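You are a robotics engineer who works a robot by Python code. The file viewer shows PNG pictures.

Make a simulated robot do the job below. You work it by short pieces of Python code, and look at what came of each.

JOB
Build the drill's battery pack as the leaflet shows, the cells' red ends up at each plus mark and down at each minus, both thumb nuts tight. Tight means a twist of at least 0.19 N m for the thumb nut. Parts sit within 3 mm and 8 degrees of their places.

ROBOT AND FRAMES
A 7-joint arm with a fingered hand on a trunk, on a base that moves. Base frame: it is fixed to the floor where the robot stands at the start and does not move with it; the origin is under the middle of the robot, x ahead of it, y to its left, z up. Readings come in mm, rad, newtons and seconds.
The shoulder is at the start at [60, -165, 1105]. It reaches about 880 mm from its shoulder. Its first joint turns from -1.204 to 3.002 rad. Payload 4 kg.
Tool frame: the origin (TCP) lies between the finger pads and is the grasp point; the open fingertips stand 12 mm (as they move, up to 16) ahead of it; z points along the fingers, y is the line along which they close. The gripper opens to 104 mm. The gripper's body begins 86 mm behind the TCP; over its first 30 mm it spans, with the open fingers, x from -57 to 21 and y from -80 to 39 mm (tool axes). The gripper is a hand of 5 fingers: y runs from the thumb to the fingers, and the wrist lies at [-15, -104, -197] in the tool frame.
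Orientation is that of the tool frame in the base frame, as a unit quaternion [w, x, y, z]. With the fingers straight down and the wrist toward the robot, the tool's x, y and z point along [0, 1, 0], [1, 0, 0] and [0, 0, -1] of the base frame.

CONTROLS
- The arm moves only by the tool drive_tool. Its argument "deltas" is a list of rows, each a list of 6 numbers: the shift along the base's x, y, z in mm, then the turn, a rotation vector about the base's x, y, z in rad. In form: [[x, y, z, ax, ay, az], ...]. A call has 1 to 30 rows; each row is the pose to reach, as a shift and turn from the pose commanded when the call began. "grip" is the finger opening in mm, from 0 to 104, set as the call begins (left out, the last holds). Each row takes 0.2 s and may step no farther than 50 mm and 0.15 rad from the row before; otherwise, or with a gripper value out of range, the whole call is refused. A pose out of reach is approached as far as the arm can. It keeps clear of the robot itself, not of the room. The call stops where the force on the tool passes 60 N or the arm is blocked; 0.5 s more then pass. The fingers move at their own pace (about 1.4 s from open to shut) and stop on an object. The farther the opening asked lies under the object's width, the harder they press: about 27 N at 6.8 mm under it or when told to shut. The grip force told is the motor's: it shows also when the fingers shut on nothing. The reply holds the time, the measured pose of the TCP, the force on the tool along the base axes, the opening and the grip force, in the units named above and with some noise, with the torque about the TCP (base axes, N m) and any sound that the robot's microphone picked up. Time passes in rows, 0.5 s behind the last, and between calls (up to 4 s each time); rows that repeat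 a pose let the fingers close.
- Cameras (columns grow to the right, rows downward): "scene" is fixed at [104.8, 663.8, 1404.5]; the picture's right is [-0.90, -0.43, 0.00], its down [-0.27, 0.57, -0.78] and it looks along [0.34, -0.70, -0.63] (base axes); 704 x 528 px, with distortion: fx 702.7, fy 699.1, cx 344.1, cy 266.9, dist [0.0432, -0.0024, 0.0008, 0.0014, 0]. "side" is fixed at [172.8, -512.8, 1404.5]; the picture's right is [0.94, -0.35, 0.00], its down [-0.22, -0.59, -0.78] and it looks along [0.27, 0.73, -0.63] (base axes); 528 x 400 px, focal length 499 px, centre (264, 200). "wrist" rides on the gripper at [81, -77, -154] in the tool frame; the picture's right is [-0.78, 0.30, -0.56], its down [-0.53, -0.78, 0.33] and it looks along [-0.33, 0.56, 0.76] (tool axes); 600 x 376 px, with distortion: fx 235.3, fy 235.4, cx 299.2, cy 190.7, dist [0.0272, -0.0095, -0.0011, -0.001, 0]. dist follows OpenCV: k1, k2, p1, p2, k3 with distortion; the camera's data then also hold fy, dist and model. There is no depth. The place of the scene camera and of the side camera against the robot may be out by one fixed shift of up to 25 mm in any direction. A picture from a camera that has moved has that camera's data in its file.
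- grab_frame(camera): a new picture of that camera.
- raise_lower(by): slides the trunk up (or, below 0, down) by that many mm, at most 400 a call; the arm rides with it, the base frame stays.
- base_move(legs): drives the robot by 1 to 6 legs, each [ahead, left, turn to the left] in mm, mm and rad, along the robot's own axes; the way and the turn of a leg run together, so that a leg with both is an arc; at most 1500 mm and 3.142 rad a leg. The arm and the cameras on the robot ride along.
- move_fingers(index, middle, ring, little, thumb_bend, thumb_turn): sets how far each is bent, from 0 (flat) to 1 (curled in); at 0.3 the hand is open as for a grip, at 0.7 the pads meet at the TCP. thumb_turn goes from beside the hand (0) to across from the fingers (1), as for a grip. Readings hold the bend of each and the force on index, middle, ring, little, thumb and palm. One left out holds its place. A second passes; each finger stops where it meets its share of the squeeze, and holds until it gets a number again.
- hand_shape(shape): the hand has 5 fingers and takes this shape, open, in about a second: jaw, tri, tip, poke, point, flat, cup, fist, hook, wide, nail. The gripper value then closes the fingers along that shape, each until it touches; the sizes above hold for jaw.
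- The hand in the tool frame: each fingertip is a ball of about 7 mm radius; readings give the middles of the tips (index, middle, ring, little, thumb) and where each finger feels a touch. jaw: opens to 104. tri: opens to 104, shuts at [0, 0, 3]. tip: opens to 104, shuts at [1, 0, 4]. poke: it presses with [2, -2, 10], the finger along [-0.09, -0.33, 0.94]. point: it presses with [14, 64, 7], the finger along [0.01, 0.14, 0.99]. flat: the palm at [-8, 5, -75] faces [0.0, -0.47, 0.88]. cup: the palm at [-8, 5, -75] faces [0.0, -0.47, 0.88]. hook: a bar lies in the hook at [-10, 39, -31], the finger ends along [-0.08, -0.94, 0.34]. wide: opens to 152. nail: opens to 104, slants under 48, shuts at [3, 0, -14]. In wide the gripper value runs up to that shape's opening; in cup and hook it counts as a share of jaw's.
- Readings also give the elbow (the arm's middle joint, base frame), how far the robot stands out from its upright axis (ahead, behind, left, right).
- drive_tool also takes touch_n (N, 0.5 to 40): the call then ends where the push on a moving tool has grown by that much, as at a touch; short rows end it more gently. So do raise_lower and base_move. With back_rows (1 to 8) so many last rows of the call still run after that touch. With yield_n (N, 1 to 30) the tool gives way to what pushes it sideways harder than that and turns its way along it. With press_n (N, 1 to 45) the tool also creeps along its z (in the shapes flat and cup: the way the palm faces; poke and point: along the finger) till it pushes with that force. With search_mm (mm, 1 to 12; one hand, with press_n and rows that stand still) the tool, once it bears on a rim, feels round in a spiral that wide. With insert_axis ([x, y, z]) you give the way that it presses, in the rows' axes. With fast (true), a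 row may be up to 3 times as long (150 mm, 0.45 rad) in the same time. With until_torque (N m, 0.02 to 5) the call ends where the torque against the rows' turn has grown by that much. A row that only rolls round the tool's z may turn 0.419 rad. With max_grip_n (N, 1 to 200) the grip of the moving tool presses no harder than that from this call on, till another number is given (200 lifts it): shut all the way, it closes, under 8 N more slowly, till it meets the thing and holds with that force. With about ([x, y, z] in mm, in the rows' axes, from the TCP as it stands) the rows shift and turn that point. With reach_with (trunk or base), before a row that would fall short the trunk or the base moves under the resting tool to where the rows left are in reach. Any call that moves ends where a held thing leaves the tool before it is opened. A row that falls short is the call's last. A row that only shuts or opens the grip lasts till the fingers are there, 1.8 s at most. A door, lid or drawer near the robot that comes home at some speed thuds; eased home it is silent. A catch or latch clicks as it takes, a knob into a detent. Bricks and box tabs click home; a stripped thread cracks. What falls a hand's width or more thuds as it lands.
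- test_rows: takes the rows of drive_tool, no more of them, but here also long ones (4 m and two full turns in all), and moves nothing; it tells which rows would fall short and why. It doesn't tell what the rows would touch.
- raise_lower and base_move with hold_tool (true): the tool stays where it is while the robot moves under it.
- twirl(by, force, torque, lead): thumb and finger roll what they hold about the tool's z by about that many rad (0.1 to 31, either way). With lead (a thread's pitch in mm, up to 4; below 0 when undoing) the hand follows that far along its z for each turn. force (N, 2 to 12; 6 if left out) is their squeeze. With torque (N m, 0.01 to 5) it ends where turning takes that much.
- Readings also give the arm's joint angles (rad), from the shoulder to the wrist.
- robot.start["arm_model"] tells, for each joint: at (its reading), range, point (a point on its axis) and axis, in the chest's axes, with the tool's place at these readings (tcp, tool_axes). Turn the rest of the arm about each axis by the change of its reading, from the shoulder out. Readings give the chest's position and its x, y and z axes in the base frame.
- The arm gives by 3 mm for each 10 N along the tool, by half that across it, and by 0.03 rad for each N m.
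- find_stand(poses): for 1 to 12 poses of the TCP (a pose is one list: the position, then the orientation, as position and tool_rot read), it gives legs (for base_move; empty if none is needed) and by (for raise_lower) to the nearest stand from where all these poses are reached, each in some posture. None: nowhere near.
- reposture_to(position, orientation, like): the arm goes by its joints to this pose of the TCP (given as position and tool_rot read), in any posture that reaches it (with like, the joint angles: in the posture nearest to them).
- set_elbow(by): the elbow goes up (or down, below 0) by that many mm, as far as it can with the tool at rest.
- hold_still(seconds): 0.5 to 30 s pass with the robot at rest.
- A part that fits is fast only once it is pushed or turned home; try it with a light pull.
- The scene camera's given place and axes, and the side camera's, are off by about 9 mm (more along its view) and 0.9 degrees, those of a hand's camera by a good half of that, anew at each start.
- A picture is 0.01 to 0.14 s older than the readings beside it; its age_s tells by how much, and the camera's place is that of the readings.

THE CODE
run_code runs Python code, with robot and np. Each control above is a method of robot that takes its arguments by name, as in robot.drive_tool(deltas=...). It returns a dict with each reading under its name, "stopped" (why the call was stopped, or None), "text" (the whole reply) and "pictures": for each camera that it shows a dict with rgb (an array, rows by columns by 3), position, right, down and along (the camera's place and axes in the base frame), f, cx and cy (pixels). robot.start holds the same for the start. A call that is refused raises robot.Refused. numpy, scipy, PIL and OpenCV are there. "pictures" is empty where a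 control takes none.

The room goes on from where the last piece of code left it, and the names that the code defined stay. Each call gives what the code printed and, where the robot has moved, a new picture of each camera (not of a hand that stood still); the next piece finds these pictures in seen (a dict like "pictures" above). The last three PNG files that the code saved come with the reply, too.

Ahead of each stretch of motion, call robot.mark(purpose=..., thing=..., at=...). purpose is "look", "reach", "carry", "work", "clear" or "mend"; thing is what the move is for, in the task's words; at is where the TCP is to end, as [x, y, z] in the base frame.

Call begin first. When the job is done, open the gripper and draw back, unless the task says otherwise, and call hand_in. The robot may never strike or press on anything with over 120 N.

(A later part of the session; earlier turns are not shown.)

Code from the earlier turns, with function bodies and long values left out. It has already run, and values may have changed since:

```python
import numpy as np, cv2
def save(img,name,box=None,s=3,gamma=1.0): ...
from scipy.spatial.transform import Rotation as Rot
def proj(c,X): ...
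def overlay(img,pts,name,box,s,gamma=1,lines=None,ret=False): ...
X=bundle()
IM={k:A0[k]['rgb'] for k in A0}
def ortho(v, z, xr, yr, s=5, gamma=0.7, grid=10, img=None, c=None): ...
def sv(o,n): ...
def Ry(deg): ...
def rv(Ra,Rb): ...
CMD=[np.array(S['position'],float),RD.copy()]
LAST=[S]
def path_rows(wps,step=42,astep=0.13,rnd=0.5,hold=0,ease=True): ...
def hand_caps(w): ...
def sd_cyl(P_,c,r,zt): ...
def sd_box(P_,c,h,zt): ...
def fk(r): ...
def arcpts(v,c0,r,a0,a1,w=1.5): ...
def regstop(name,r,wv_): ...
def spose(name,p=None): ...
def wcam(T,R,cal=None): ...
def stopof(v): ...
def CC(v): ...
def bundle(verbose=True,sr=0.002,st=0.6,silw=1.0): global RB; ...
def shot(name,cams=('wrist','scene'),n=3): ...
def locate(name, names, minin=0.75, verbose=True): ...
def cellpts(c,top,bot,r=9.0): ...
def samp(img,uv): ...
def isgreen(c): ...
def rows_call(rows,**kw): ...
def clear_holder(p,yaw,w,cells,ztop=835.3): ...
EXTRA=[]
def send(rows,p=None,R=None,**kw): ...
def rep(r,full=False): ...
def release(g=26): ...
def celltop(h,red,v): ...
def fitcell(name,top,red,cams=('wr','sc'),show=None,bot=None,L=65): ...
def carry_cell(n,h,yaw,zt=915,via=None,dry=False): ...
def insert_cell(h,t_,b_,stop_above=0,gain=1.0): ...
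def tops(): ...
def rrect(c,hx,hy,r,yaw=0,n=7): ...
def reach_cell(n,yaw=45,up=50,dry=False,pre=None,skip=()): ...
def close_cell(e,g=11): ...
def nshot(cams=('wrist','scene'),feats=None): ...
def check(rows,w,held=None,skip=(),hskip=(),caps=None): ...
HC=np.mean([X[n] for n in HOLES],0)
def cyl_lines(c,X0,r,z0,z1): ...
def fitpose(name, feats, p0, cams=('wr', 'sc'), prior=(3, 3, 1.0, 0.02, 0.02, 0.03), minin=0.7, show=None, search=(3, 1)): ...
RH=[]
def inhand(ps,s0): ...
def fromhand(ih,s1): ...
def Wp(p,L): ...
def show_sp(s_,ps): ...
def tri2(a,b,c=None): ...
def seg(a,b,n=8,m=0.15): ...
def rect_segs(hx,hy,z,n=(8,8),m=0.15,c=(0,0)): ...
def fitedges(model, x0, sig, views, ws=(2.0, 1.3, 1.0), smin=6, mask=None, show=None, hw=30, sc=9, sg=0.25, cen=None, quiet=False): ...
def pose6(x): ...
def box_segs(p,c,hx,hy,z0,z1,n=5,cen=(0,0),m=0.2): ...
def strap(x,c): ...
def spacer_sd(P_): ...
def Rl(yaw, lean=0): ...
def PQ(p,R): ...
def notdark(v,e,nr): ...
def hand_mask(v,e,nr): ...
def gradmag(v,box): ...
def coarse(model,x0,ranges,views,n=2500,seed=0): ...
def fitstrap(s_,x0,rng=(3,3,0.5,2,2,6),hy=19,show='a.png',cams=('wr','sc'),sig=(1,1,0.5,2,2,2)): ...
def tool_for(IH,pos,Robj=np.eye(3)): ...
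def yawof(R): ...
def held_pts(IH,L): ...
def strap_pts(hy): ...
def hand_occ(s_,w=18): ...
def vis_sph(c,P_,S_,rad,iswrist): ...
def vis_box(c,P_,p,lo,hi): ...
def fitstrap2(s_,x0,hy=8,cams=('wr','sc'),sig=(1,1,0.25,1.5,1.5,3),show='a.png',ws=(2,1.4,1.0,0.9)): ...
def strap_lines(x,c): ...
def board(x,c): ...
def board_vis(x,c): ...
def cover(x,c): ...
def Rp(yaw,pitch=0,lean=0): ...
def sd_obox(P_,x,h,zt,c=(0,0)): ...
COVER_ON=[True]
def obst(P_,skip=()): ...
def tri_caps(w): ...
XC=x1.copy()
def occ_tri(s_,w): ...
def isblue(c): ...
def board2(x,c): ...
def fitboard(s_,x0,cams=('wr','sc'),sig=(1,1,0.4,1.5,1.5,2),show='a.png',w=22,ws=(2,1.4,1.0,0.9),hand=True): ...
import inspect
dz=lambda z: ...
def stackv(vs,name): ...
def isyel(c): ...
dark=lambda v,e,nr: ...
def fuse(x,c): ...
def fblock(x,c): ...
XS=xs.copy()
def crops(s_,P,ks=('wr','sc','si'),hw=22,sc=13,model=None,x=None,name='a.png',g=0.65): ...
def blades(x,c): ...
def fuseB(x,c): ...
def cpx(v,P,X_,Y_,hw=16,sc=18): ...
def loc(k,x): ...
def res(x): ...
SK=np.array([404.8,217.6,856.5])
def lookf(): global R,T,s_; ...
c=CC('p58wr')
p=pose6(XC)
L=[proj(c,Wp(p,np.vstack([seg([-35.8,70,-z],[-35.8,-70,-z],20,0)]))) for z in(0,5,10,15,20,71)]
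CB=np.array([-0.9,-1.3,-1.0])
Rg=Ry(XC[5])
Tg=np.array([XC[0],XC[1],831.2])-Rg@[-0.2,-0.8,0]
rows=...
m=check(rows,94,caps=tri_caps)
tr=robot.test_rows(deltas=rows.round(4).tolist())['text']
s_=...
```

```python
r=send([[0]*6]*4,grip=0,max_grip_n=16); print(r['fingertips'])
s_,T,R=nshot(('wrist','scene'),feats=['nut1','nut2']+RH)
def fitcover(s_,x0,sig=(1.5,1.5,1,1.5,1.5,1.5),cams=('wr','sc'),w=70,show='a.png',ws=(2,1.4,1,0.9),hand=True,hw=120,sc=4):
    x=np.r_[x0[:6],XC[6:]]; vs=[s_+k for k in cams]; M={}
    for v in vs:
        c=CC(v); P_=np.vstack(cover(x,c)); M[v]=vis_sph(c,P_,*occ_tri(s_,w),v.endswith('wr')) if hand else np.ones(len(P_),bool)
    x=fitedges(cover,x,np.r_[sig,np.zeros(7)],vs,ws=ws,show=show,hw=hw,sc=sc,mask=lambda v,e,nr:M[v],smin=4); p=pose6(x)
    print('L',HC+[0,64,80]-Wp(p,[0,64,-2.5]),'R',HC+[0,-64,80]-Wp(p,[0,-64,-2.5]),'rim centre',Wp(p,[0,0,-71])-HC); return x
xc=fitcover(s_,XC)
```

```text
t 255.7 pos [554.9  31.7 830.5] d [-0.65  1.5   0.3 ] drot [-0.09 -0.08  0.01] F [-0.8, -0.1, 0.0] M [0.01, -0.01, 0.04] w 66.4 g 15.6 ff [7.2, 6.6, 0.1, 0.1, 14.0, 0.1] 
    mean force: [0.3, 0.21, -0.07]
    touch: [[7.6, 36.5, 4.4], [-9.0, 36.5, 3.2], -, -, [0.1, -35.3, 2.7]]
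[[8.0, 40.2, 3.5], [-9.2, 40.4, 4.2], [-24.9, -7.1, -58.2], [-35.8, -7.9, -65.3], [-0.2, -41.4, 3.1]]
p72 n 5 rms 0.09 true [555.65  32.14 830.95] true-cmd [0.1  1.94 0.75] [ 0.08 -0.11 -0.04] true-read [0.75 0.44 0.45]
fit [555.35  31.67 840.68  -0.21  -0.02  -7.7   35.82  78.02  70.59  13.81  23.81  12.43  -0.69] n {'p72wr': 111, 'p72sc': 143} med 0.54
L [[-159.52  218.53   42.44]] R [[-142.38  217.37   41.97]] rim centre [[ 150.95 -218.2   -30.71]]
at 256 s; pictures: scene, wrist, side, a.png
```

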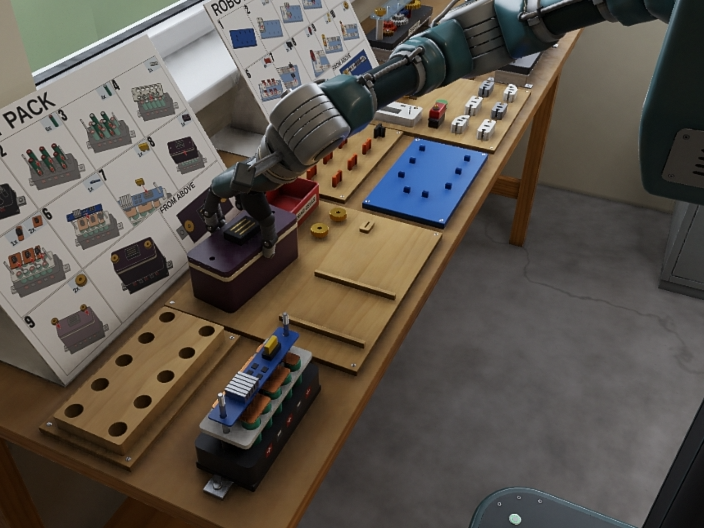

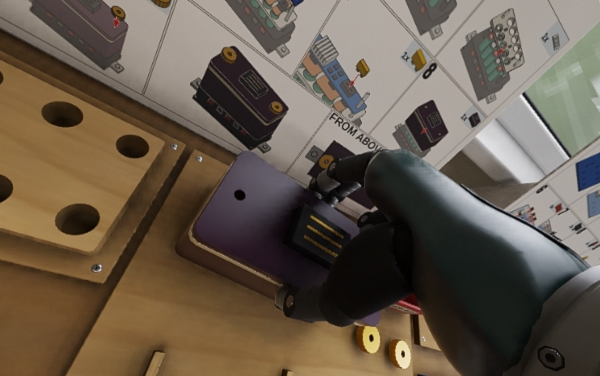

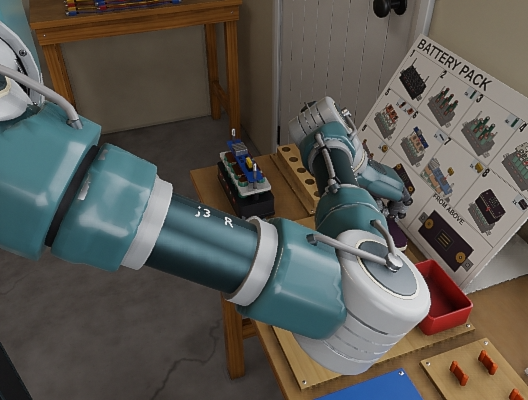

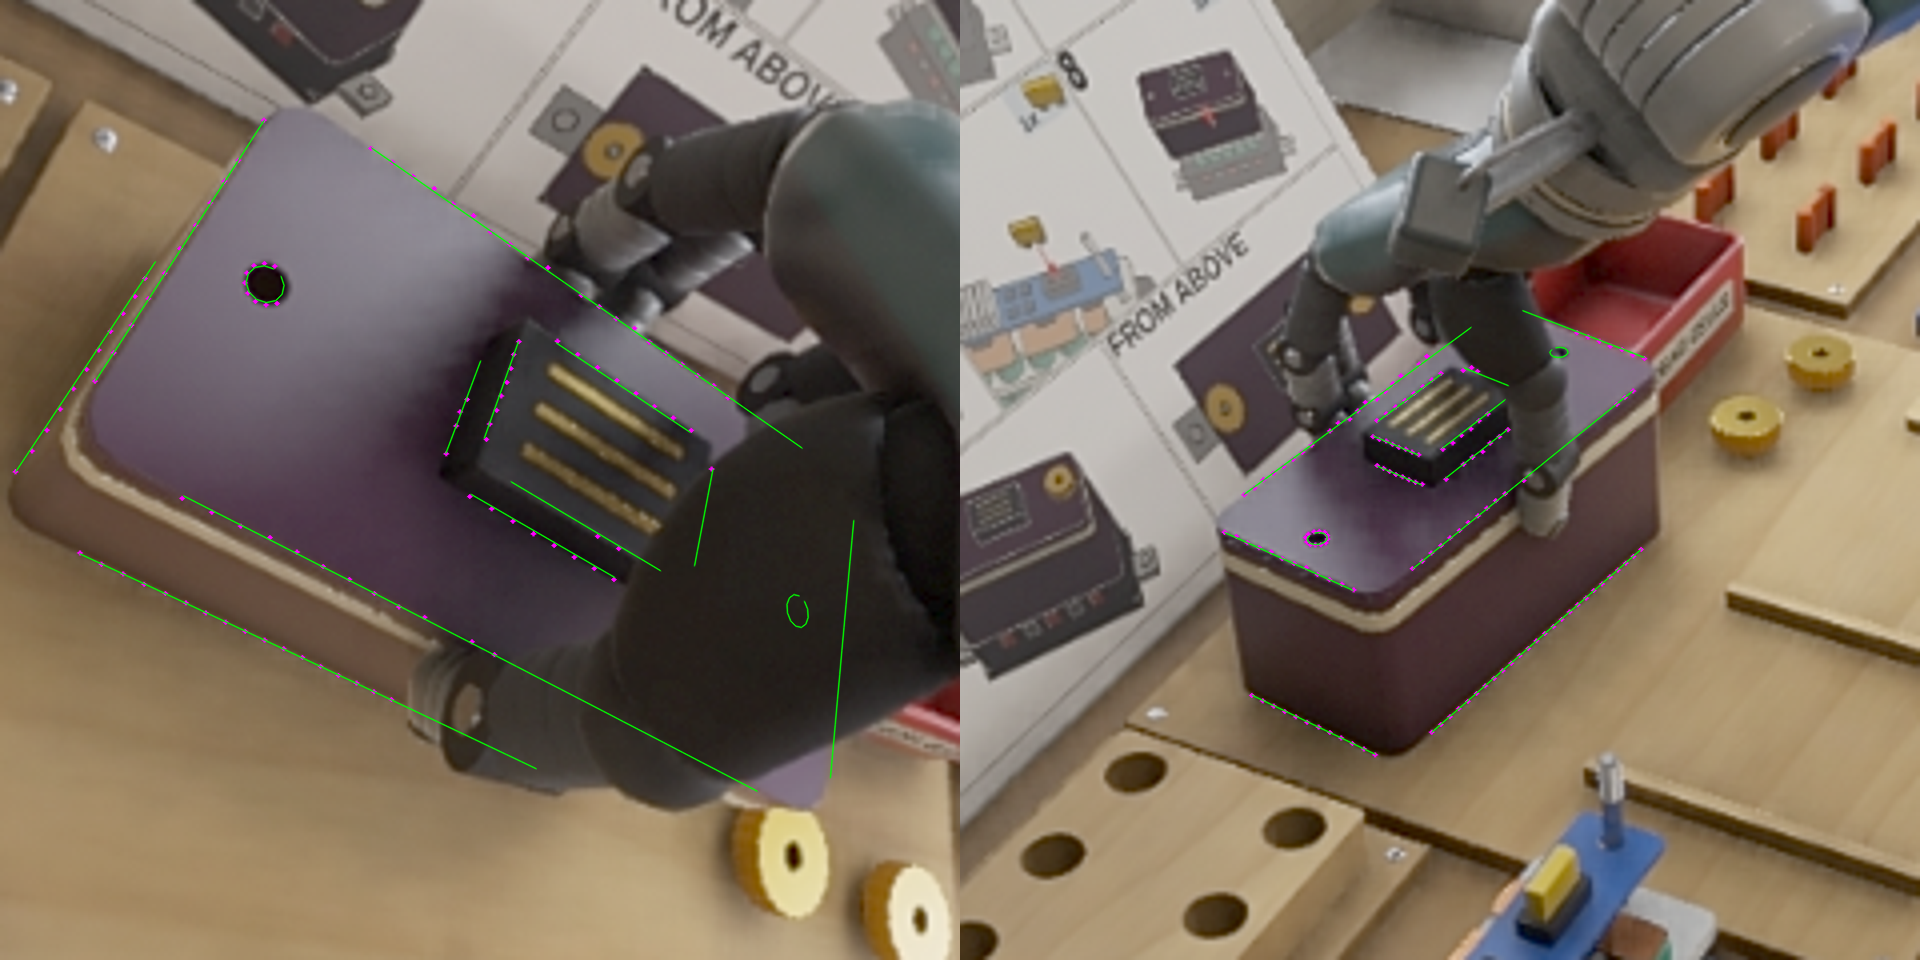

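```python
IH=inhand(pose6(xc),s_); COVER_ON[0]=False
Tn,Rn=tool_for(IH,[HC[0],HC[1],931.]); print(Tn,yawof(Rn))
CB=np.array([-0.8,-1.2,-1.0]); c0=CMD[0].copy()
hp=np.array([[a,b,z] for a in np.linspace(-78,78,27) for b in np.linspace(-36,36,13) for z in(62,40) if abs(a)==78 or abs(b)==36],float)
rows,p_,R_=path_rows([(c0+[0,0,22],None,12),(np.array([535,60,925.]),None,36),(np.array([480,140,962.]),Ry(-3),36),(np.r_[Tn[:2]+CB[:2],960],Rn,32),(Tn+CB,Rn,14)])
m=check(rows,70,held=hp,hskip=('table',),caps=tri_caps); tr=robot.test_rows(deltas=rows.round(4).tolist())['text']; print(tr)
robot.mark(purpose='carry',thing='cover',at=[404.5,250,862])
if m>2 and tr.startswith('every row'):
    r=send(rows); print(r['fingertips'])
    s_,T,R=nshot(('wrist','scene','side'),feats=RH); x0=fromhand(IH,s_); x0[3:]=np.degrees(x0[3:]); print(x0)
    xc=fitcover(s_,x0,ws=(3,2,1.4,1,0.9))
```

```text
[404.64 250.15 921.27] 0.19418535668673845
rows 15 clear [('held-board', 10.9, 15.0), ('held-sR', 11.1, 14.0), ('held-sL', 12.8, 13.2), ('held-bin', 13.4, 1.0), ('held-strap3', 24.3, 15.0)]
every row is in reach
fingertips at the last pose, as now bent (base frame): [[445.0, 258.0, 917.0], [445.0, 241.0, 917.0], [398.0, 225.0, 980.0], [397.0, 214.0, 985.0], [364.0, 250.0, 918.0]]
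t 259.9 pos [406.  249.5 921.2] d [2.16 0.55 0.93] drot [ 0.27  0.14 -0.03] F [0.3, -0.4, -1.1] M [-0.01, 0.0, -0.02] w 66.5 g 16.3 ff [8.3, 7.3, 0.0, 0.0, 15.5, 0.0] 
    touch: [[7.9, 35.6, 3.8], [-8.4, 34.7, 5.0], -, -, [0.5, -36.8, 3.2]]
[[8.0, 40.2, 3.5], [-9.2, 40.4, 4.2], [-26.8, -5.2, -65.9], [-37.1, -6.2, -71.0], [0.4, -41.7, 2.9]]
p73 n 5 rms 0.05 true [405.15 250.07 920.89] true-cmd [1.31 1.12 0.62] [ 0.24  0.13 -0.08] true-read [-0.85  0.57 -0.31]
[404.94 249.49 930.61   0.24   0.13  -0.08]
fit [404.4  249.73 930.19   0.83   0.15  -0.3   35.82  78.02  70.59  13.81  23.81  12.43  -0.69] n {'p73wr': 96, 'p73sc': 125} med 0.87
L [[ -0.33  -0.15 -48.24]] R [[  0.35  -0.16 -46.38]] rim centre [[-0.18  1.15 58.81]]
at 260 s; pictures: scene, wrist, side, a.png
```

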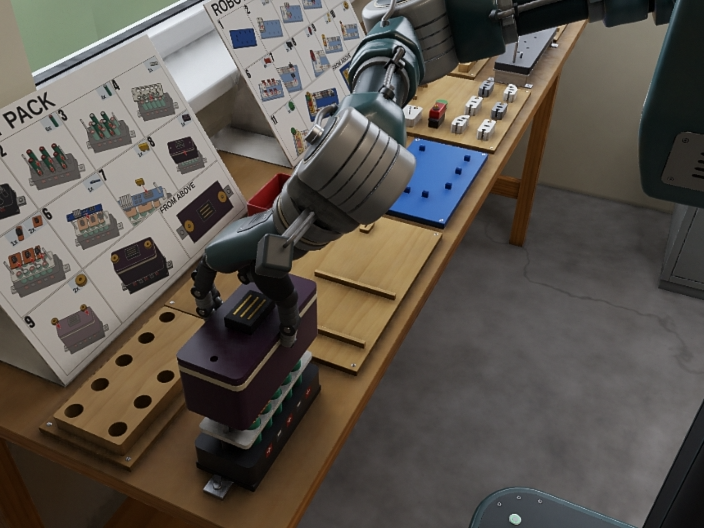

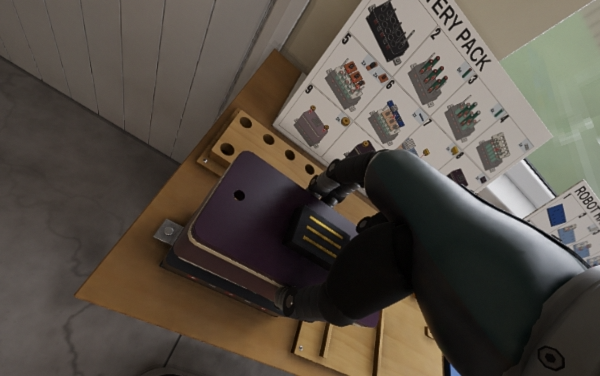

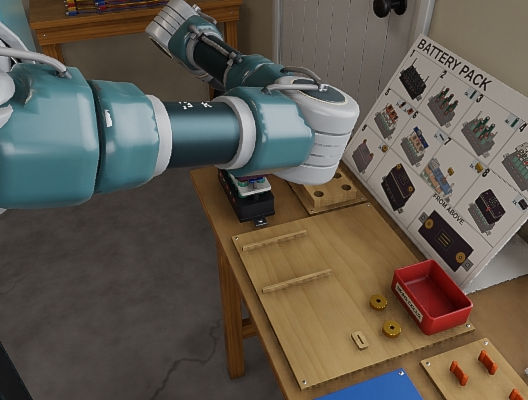

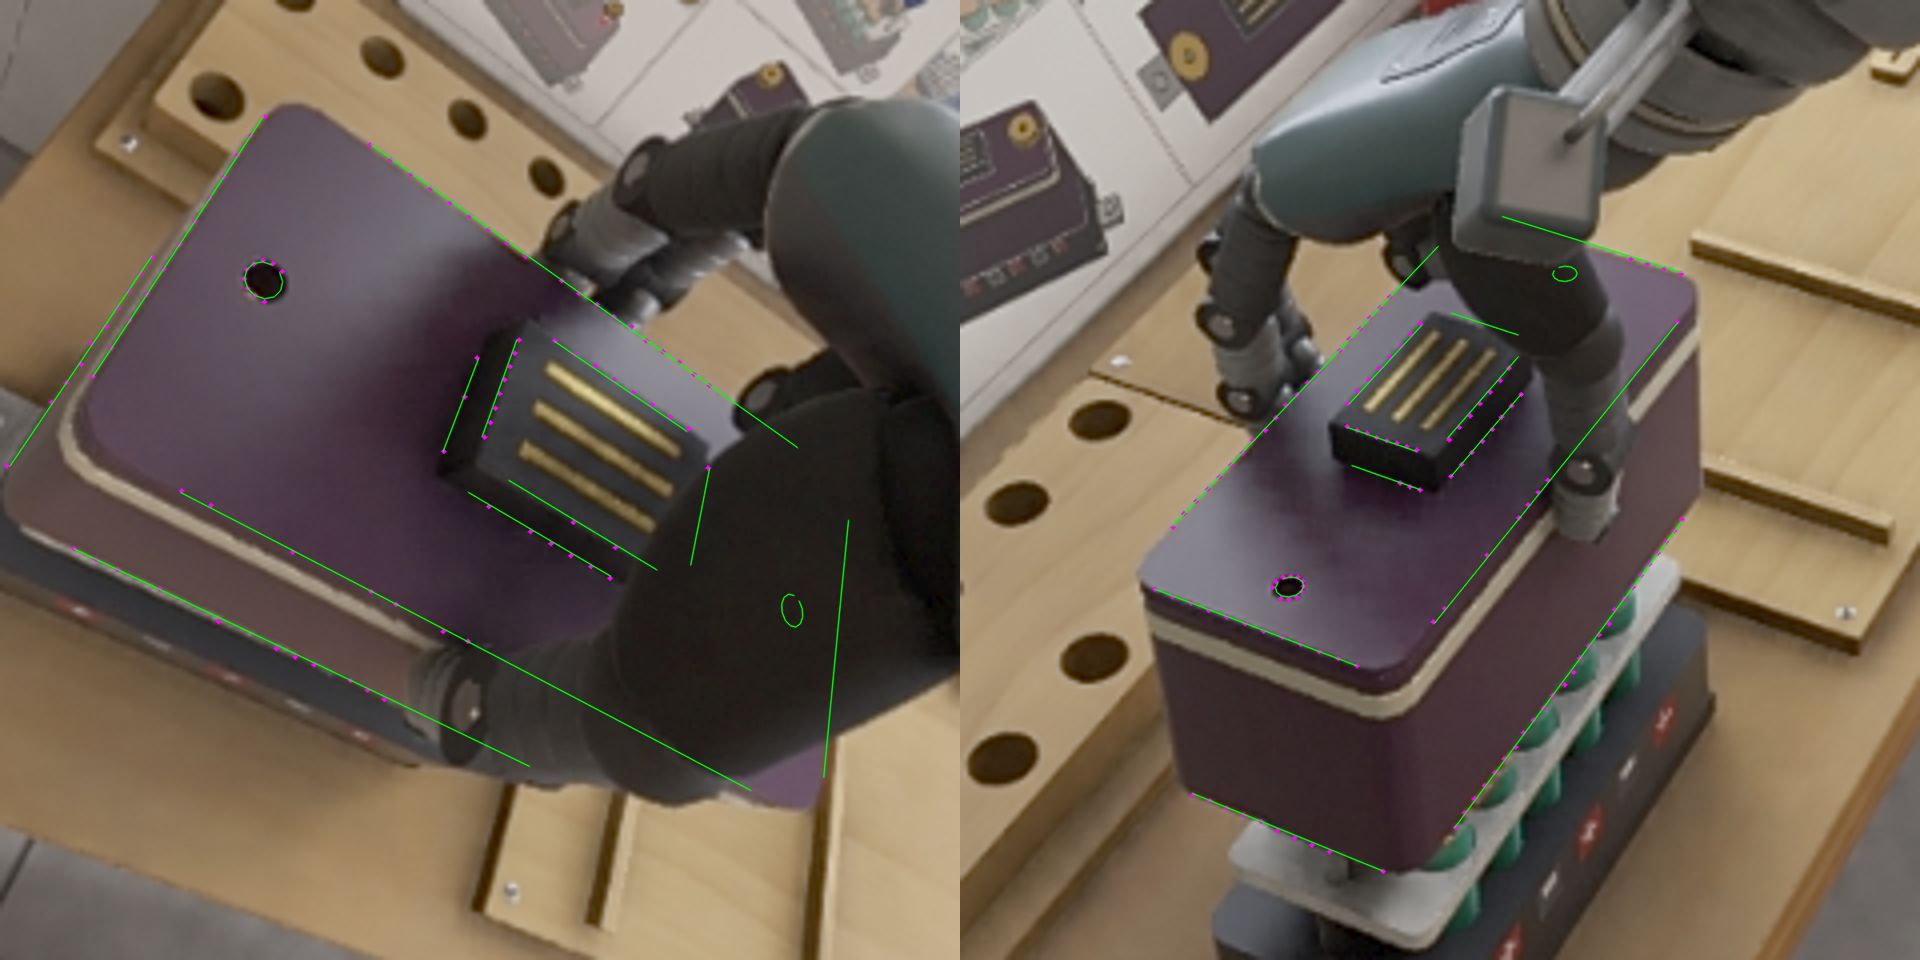

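```python
IH=inhand(pose6(xc),s_)
Tn,Rn=tool_for(IH,[HC[0],HC[1]-0.1,885.6],Rot.from_euler('x',0.15,degrees=True).as_matrix()); d=np.r_[Tn-T,rv(R,Rn)]; print(d[:3],np.degrees(d[3:]))
rows=[np.r_[d[:2]*min(1,f*4),d[2]*f,d[3:]*min(1,f*4)] for f in(0.1,0.21,0.32,0.43,0.54,0.65,0.76,0.87,0.95,1)]
r=send(rows,touch_n=4)
s_,T,R=nshot(('wrist','scene','side'),feats=RH); x0=fromhand(IH,s_); x0[3:]=np.degrees(x0[3:]); print(x0)
xc=fitcover(s_,x0,sig=(0.7,0.7,0.5,1,1,1))
```

```text
[  0.03  -0.33 -44.59] [-0.68 -0.15  0.3 ]
t 262.2 pos [405.8 248.7 875.4] d [ 1.94  0.08 -0.28] drot [-0.18 -0.04 -0.25] F [0.3, 0.7, -2.5] M [0.01, 0.02, -0.01] w 66.5 g 16.1 ff [7.8, 7.8, 0.0, 0.0, 15.7, 0.1] 
    touch: [[8.4, 35.4, 4.6], [-8.7, 35.3, 4.0], -, -, [0.3, -36.8, 3.1]]
p74 n 7 rms 0.07 true [405.31 249.59 875.62] true-cmd [ 1.44  0.97 -0.06] [-0.1  -0.07 -0.41] true-read [-0.49  0.89  0.22]
[404.5  249.42 884.92  -0.18  -0.2   -0.33]
fit [403.93 249.01 885.39  -0.27  -0.19   0.47  35.82  78.02  70.59  13.81  23.81  12.43  -0.69] n {'p74wr': 100, 'p74sc': 112} med 0.84
L [[ 0.99  0.61 -2.2 ]] R [[-0.05  0.61 -2.81]] rim centre [[-0.24 -0.94 14.  ]]
at 262 s; pictures: scene, wrist, side, a.png
```

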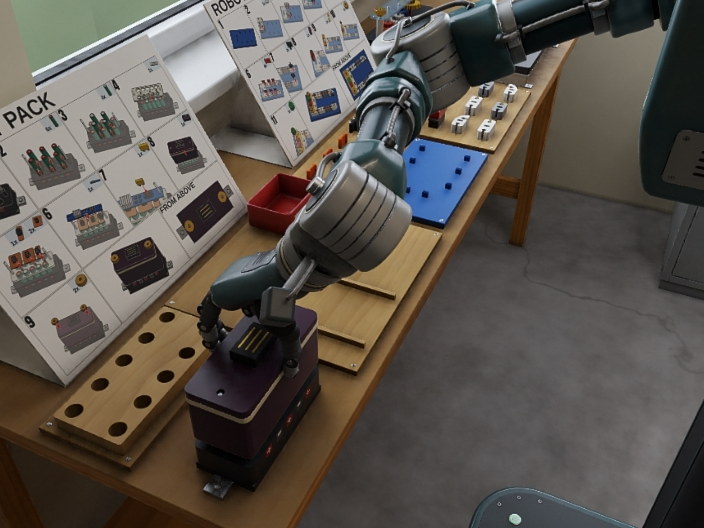

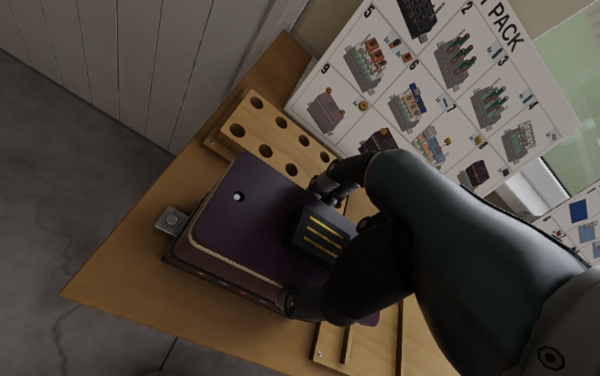

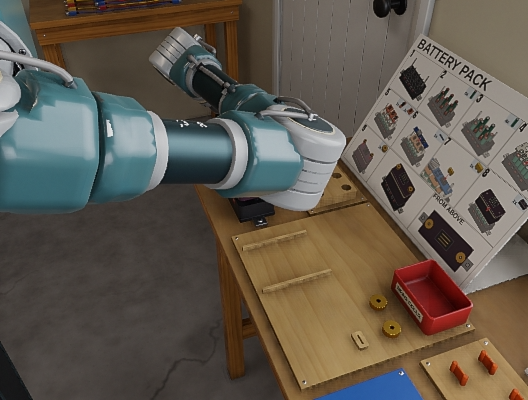

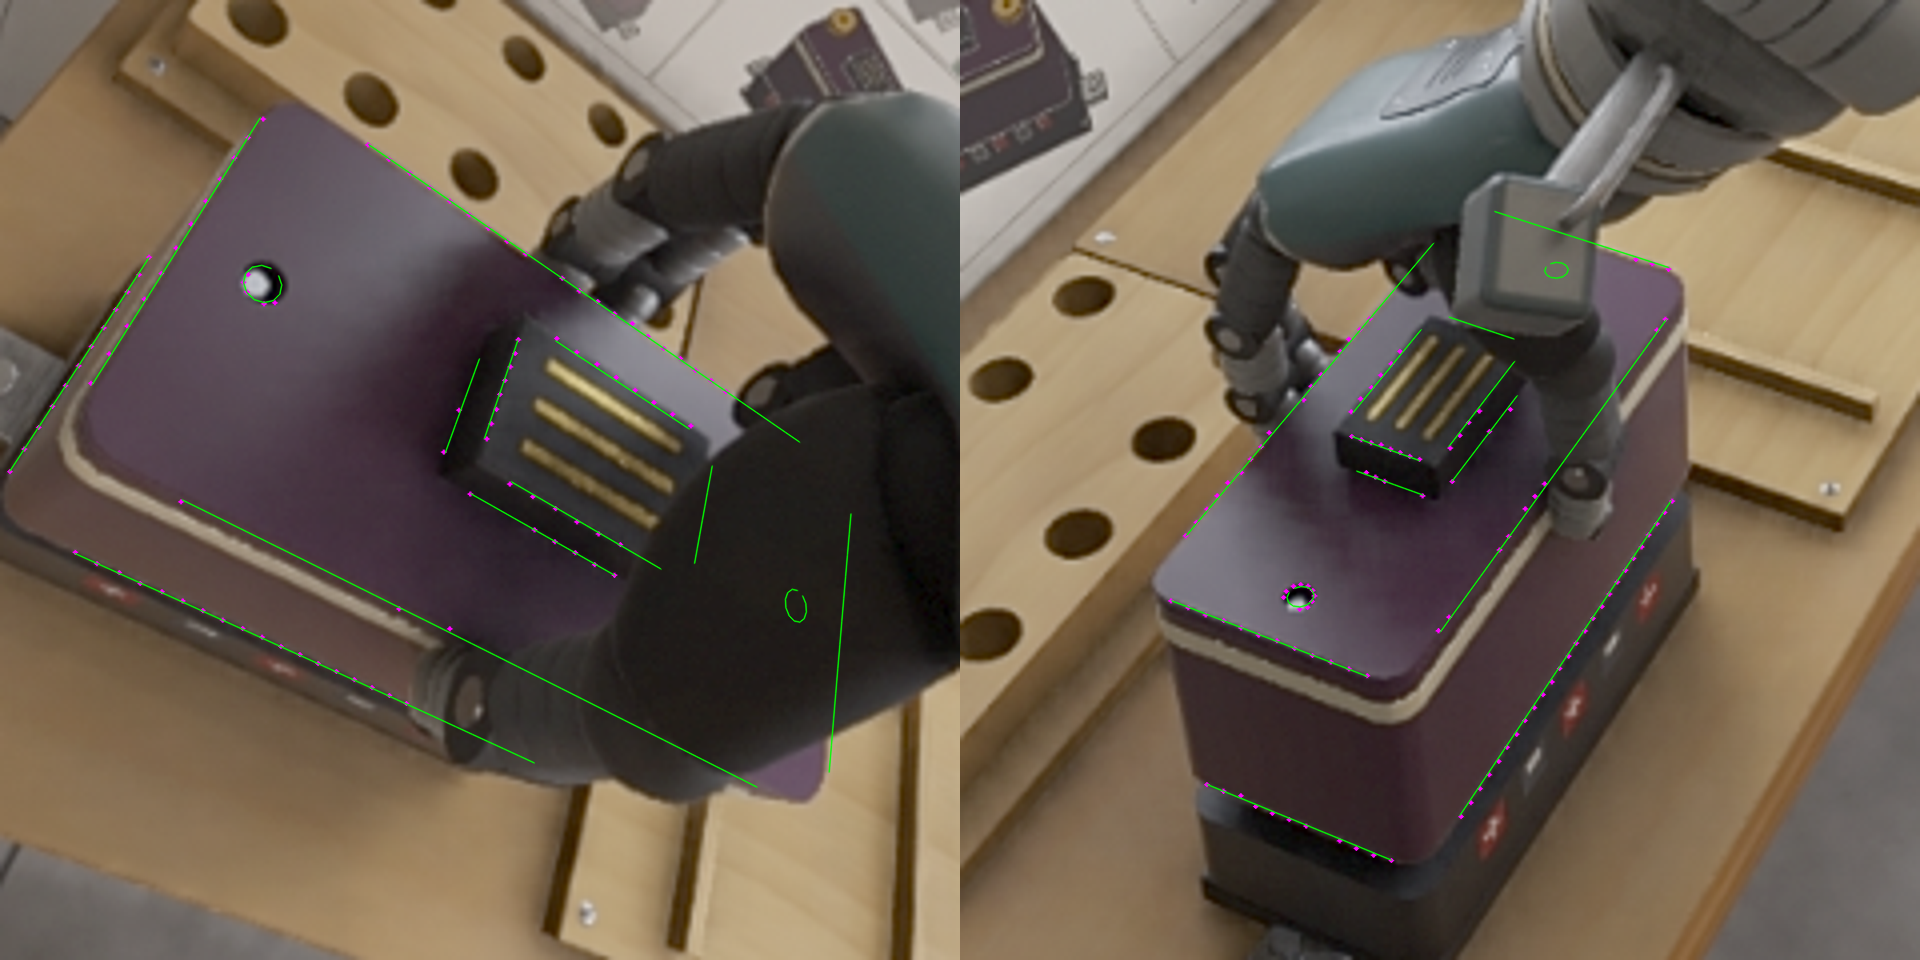

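```python
d=np.r_[0.45,0.5,0,np.radians([0.2,0.1,-0.45])]
r=send([d+dz(-z) for z in(0.7,2,3.5,5.5,8,11,13,14.5,16,17)],touch_n=5)
IH=inhand(pose6(xc),s_)
s_,T,R=nshot(('wrist','scene','side'),feats=RH); x0=fromhand(IH,s_); x0[3:]=np.degrees(x0[3:]); print(x0)
xc=fitcover(s_,x0,sig=(0.7,0.7,1,1,1,1))
```

```text
t 264.9 pos [406.6 249.8 862.4] d [2.29 0.68 0.59] drot [-0.3  -0.05  0.2 ] F [0.8, 0.9, 0.0] M [0.01, 0.0, -0.03] w 66.5 g 15.9 ff [8.0, 7.9, 0.1, 0.1, 15.7, 0.1] STOP
    touch: [[7.2, 35.1, 3.7], [-9.2, 35.0, 3.9], -, -, [0.5, -36.9, 2.9]]
    stopped in row 10: the force on the tool changed by as much as was asked; the commanded pose now lies on the row's line, as far along as the tool got
p75 n 7 rms 0.08 true [405.29 250.21 862.61] true-cmd [0.97 1.09 0.8 ] [-0.29 -0.07  0.05] true-read [-1.31  0.41  0.21]
[403.92 249.63 872.38  -0.26  -0.09   0.48]
fit [403.88 250.12 872.27   0.42  -0.3    0.29  35.82  78.02  70.59  13.81  23.81  12.43  -0.69] n {'p75wr': 101, 'p75sc': 110} med 0.91
L [[ 0.83 -0.52 10.15]] R [[ 0.18 -0.52 11.08]] rim centre [[-0.15  1.02  0.89]]
at 265 s; pictures: scene, wrist, side, a.png
```

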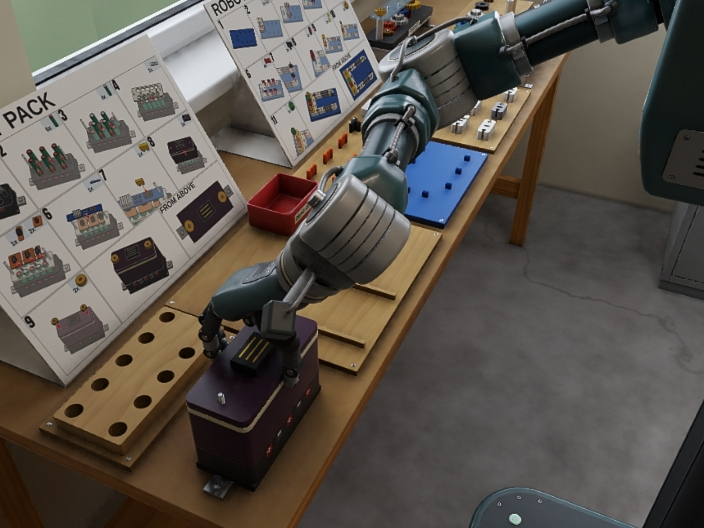

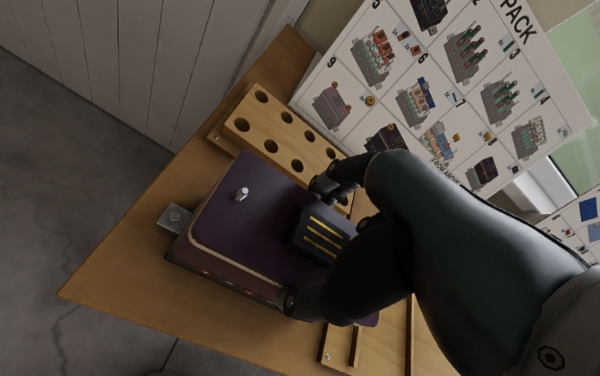

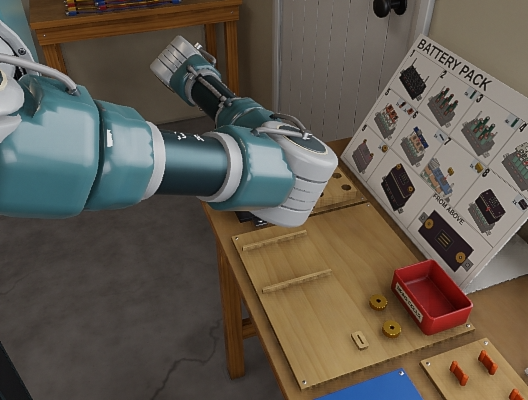

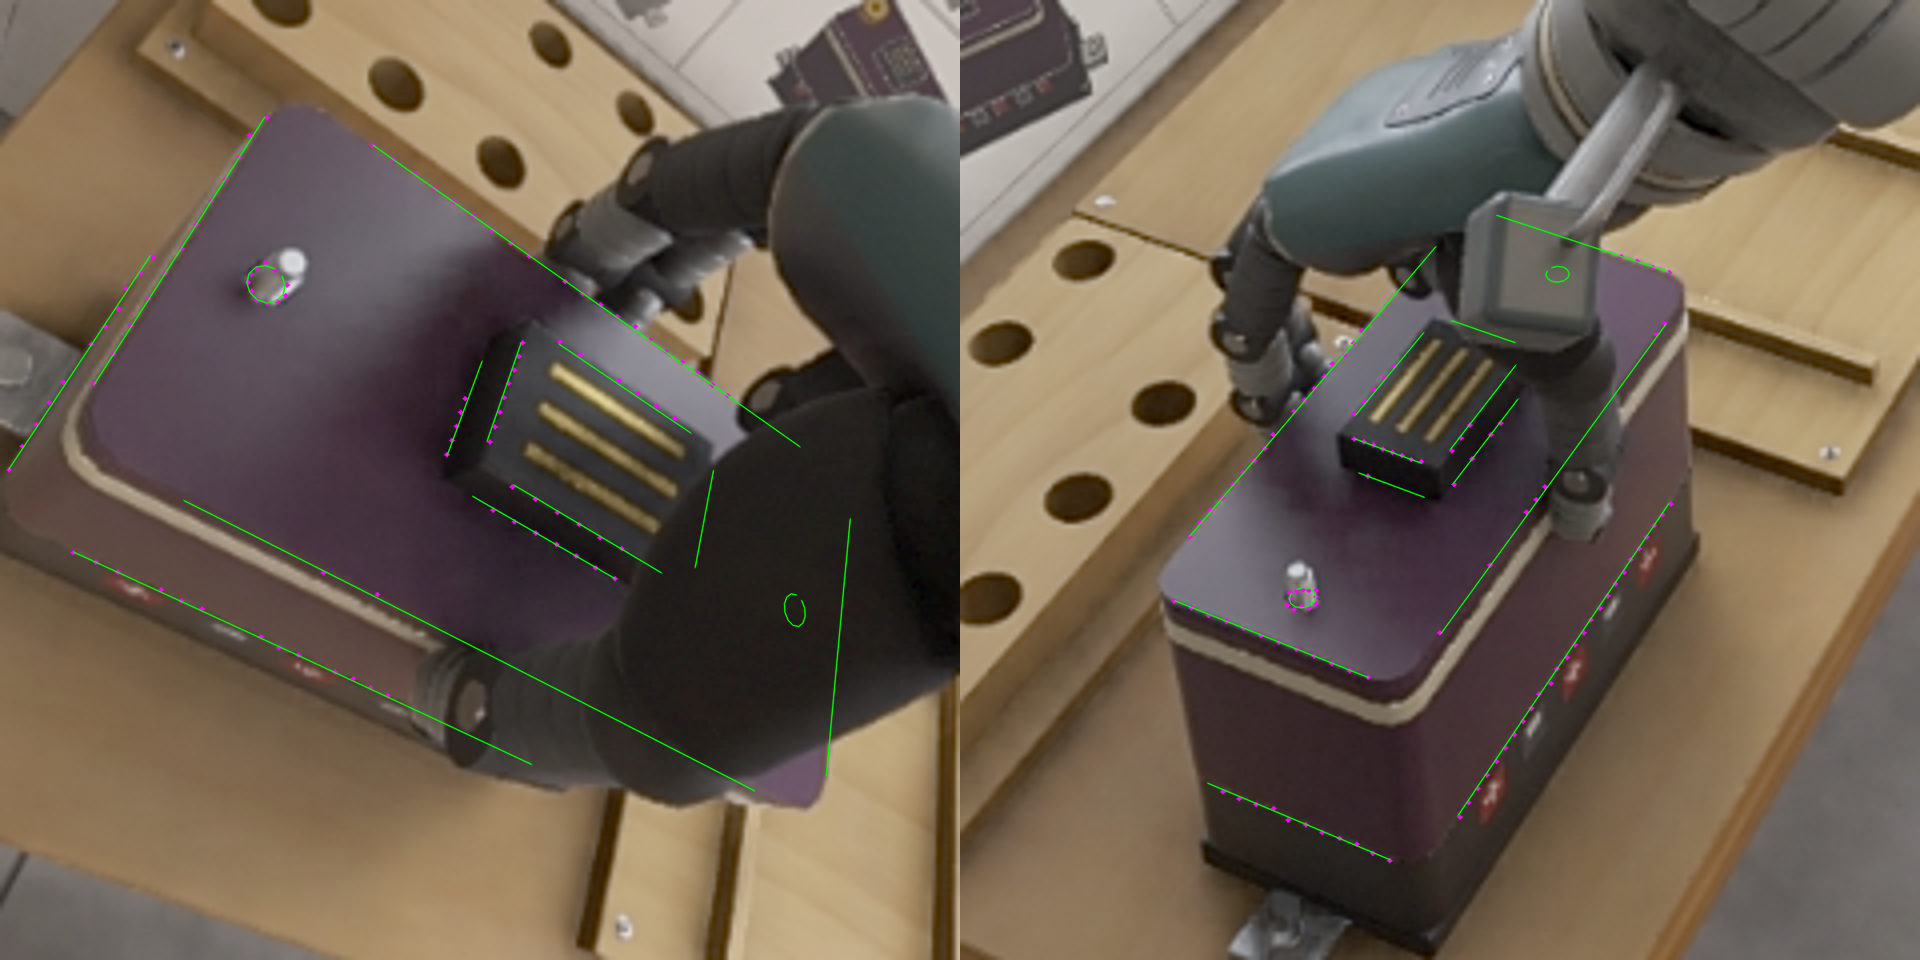

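```python
XCS=xc.copy()
def nut(x,c):
    p=pose6(x); r_,t_,rh=x[6:9]
    cl=(c['t']-p[:3])@Rot.from_rotvec(p[3:]).as_matrix(); a0=np.arctan2(cl[1],cl[0])
    arc=lambda r,z,a,b,n:np.c_[r*np.cos(np.linspace(a,b,n)),r*np.sin(np.linspace(a,b,n)),np.full(n,z)]
    L=[arc(r_,0,a0,a0+2*np.pi*35/36,36),arc(rh,0,a0,a0+2*np.pi*11/12,12),arc(r_,-t_,a0-1.3,a0+1.3,16)]
    return [Wp(p,l) for l in L]
sh=[]
XN={}
for k in('nut1','nut2'):
    XN[k]=fitedges(nut,np.r_[X[k],0,0,0,13,9.5,3],[0.5,0.5,0.5,0,0,0,1,2,0.5],['p58wr','p62wr' if k=='nut1' else 'p41wr','p71wr','p53si','p58sc'],ws=(2,1.5,1,0.9),show=sh,hw=20,sc=9)
sv(np.vstack(sh),'a.png')
o=[ortho(v,808,(500,640),(-200,-40),s=4,grid=20) for v in('p58wr','p75sc','p53si')]
sv(np.hstack(o),'b.png')
```

```text
fit [507.2  -97.93 782.92   0.     0.     0.    12.98   8.48   3.27] n {'p58wr': 64, 'p62wr': 64, 'p71wr': 56, 'p53si': 63, 'p58sc': 62} med 0.48
fit [ 500.11 -148.38  783.      0.      0.      0.     12.9     8.47    3.11] n {'p58wr': 64, 'p41wr': 64, 'p71wr': 64, 'p53si': 63, 'p58sc': 60} med 0.48
at 265 s; pictures: a.png, b.png
```

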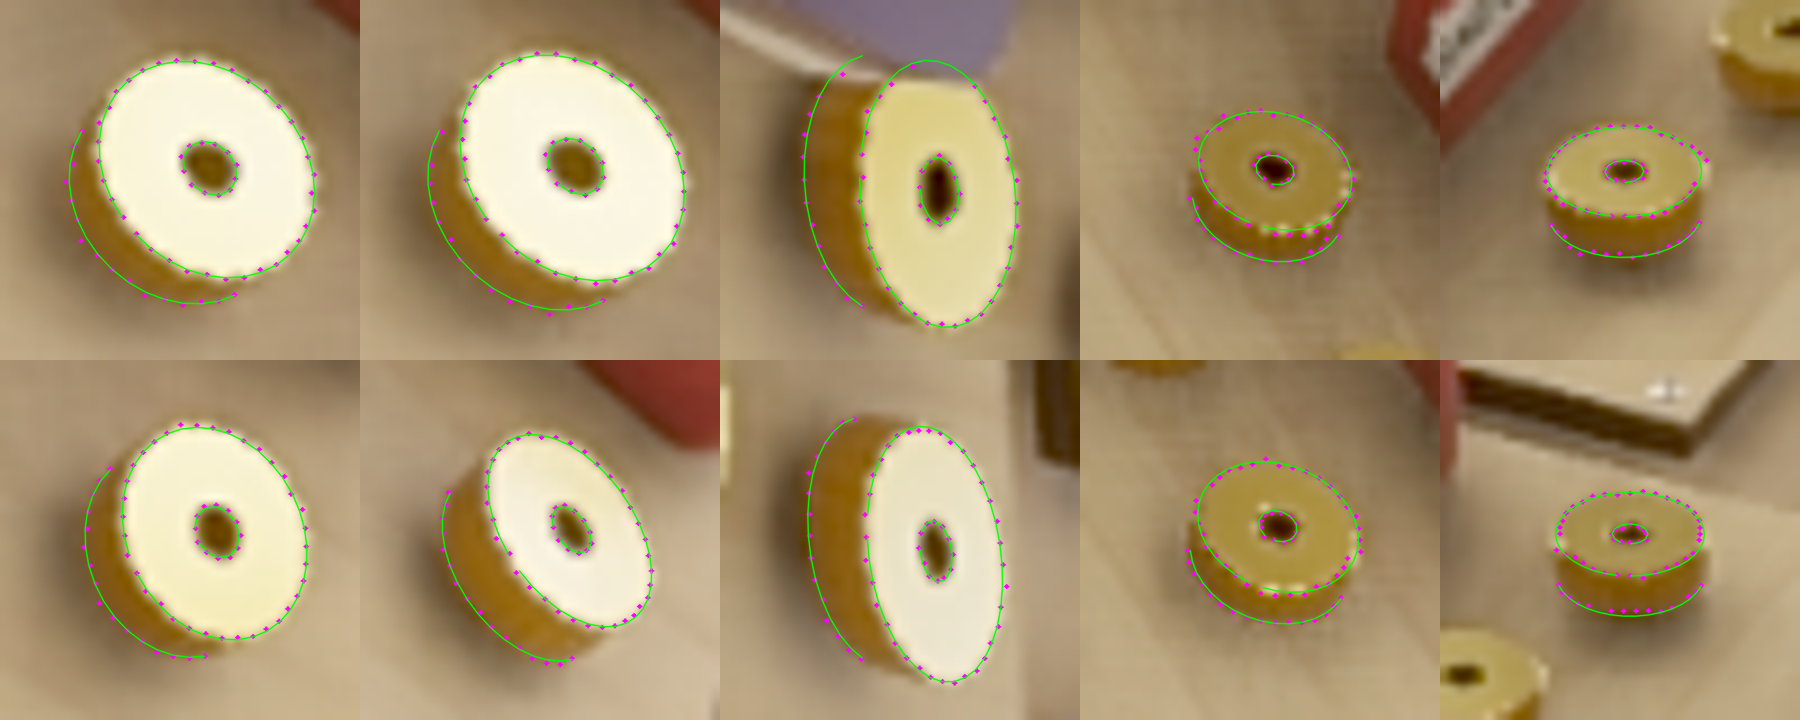

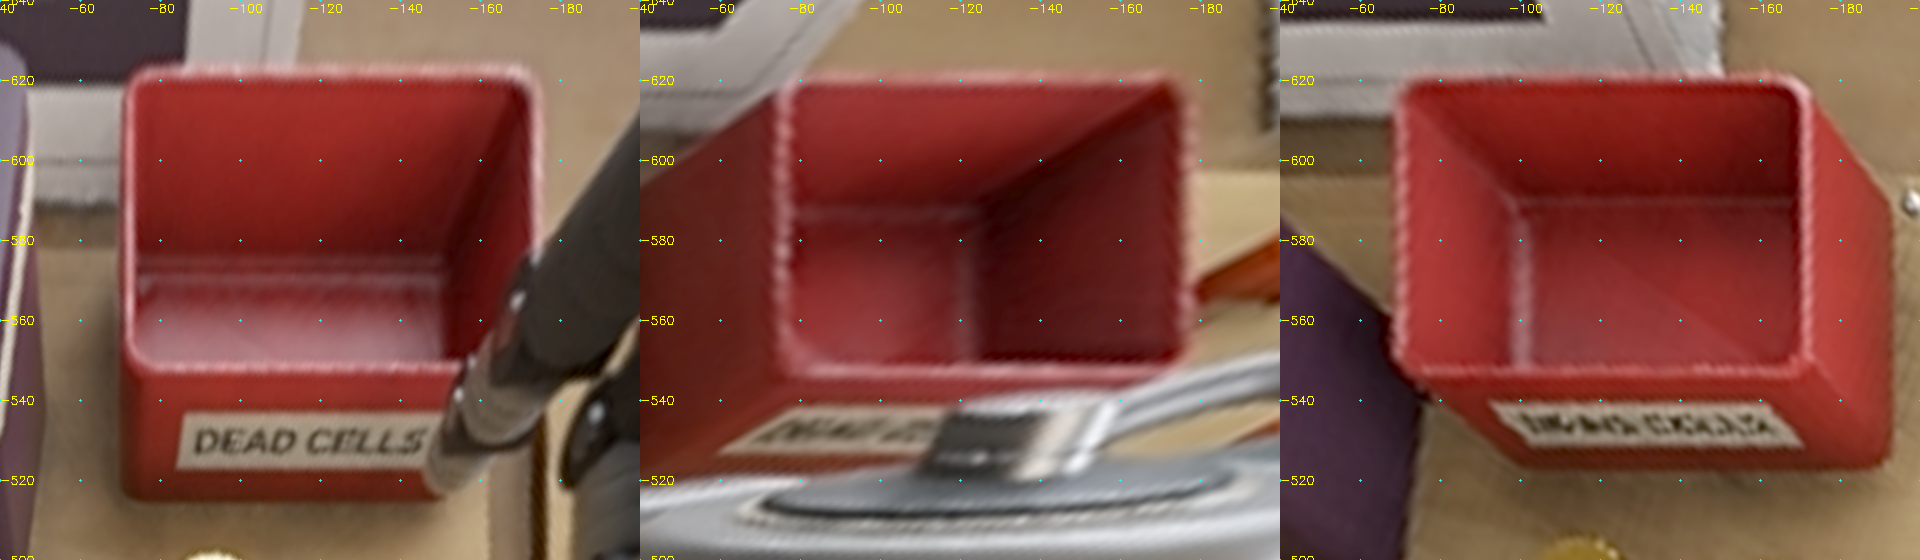

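```python
_o1=obst
NUTS={'nut1':XN['nut1'][:3].copy(),'nut2':XN['nut2'][:3].copy()}
def obst(P_,skip=()):
    d={}
    d['bin']=sd_box(P_,np.array([583,-121.5]),np.array([38,51.5]),810.8)
    d['leaflet']=(P_-[699,35,858])@np.array([-0.86,0,0.51]); d['table']=P_[:,2]-768.8
    d['rack']=sd_box(P_,np.array([559,254]),np.array([50,105]),793)
    d['cover']=sd_box(P_,HC[:2],np.array([36,78]),872.2); d['block']=sd_box(P_,HC[:2],np.array([14,24]),884.7)
    for k,y in(('sL',64),('sR',-64)): d[k]=sd_cyl(P_,HC[:2]+(0,y),3,880.5)
    for k,v in NUTS.items(): d[k]=sd_cyl(P_,v,13,v[2])
    d['fblock']=sd_box(P_,np.array([449.6,-146.3]),np.array([8,14]),775.5)
    return {k:v for k,v in d.items() if k not in skip}
pts,rad=hand_caps(33)
for k in NUTS:
    for ps in(-90,-75,-60,-45,-30,0,30,45,60,75,90,105):
        Rg=Ry(ps); Tg=NUTS[k]+[0,0,0.6]-Rg@[0.4,-1,0]
        d=obst(pts@Rg.T+Tg,('table',k)); w_=sorted((round((v-rad).min(),1),n) for n,v in d.items())[:2]
        rows=[np.r_[Tg+[0,0,120]-CMD[0],rv(CMD[1],Rg)],np.r_[Tg-CMD[0],rv(CMD[1],Rg)]]
        tr=robot.test_rows(deltas=np.array(rows).round(4).tolist())['text'].split('\n')[0]
        print(k,ps,[(float(a),b) for a,b in w_],tr[:170])
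print(LAST[0]['text'])
```

```text
nut1 -90 [(3.3, 'nut2'), (22.4, 'bin')] every row is in reach
nut1 -75 [(8.5, 'nut2'), (12.8, 'bin')] every row is in reach
nut1 -60 [(4.6, 'bin'), (15.1, 'nut2')] every row is in reach
nut1 -45 [(-1.6, 'bin'), (21.3, 'nut2')] every row is in reach
nut1 -30 [(-6.4, 'bin'), (27.6, 'nut2')] every row is in reach
nut1 0 [(-8.5, 'bin'), (30.2, 'nut2')] every row is in reach
nut1 30 [(-1.3, 'bin'), (18.8, 'nut2')] every row is in reach
nut1 45 [(0.7, 'bin'), (13.2, 'nut2')] every row is in reach
nut1 60 [(1.0, 'bin'), (8.1, 'nut2')] every row is in reach
nut1 75 [(2.6, 'bin'), (4.8, 'nut2')] every row is in reach
nut1 90 [(4.7, 'nut2'), (6.8, 'bin')] every row is in reach
nut1 105 [(7.7, 'nut2'), (10.3, 'bin')] every row is in reach
nut2 -90 [(4.8, 'nut1'), (29.9, 'bin')] every row is in reach
nut2 -75 [(7.8, 'nut1'), (21.9, 'bin')] every row is in reach
nut2 -60 [(12.0, 'bin'), (13.1, 'nut1')] every row is in reach
nut2 -45 [(4.6, 'bin'), (18.2, 'fblock')] every row is in reach
nut2 -30 [(0.5, 'bin'), (14.8, 'fblock')] every row is in reach
nut2 0 [(-1.4, 'bin'), (12.0, 'fblock')] every row is in reach
nut2 30 [(4.2, 'bin'), (14.9, 'fblock')] every row is in reach
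nut2 45 [(3.5, 'bin'), (8.9, 'nut1')] every row is in reach
nut2 60 [(3.6, 'nut1'), (4.6, 'bin')] every row is in reach
nut2 75 [(1.7, 'nut1'), (7.6, 'bin')] every row is in reach
nut2 90 [(3.4, 'nut1'), (12.1, 'bin')] every row is in reach
nut2 105 [(8.5, 'nut1'), (13.7, 'bin')] every row is in reach
time: 264.9
position: [406.6, 249.8, 862.4]
tool_rot: [0.004, 0.706, 0.709, -0.002]
wrist_force: [0.8, 0.9, 0.0]
moment: [0.01, 0.0, -0.03]
width: 66.5
grip_force: 15.9
shape: tri
bend: [0.45, 0.45, 1.0, 1.0, 0.44, 0.99]
finger forces: [8.0, 7.9, 0.1, 0.1, 15.7, 0.1]
fingertips: [[7.8, 39.3, 3.9], [-9.2, 40.4, 4.2], [-26.8, -5.2, -65.9], [-37.1, -6.2, -71.0], [0.4, -41.4, 2.7]]
touch: [[7.2, 35.1, 3.7], [-9.2, 35.0, 3.9], -, -, [0.5, -36.9, 2.9]]
joint angles: [1.065, -0.19, -1.632, 1.588, 0.429, -1.738, 1.703]
elbow: [347.7, -82.5, 1053.4]
joints allow a turn about the tool's z of: [0.698, -2.967]
trunk travel left (down, up): [-711.0, 199.0]
robot x, y, heading: [-1.7, 1.8, 0.002]
stands out: [476.0, 240.0, 278.0, 240.0]
chest position: [2.6, 1.3, 1216.5]
chest axes: [[1.0, 0.0, -0.0024], [0.0, 1.0, -0.0002], [0.0024, 0.0002, 1.0]]
stopped in row 10: the force on the tool changed by as much as was asked; the commanded pose now lies on the row's line, as far along as the tool got
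at 265 s; pictures: scene, wrist, side
```

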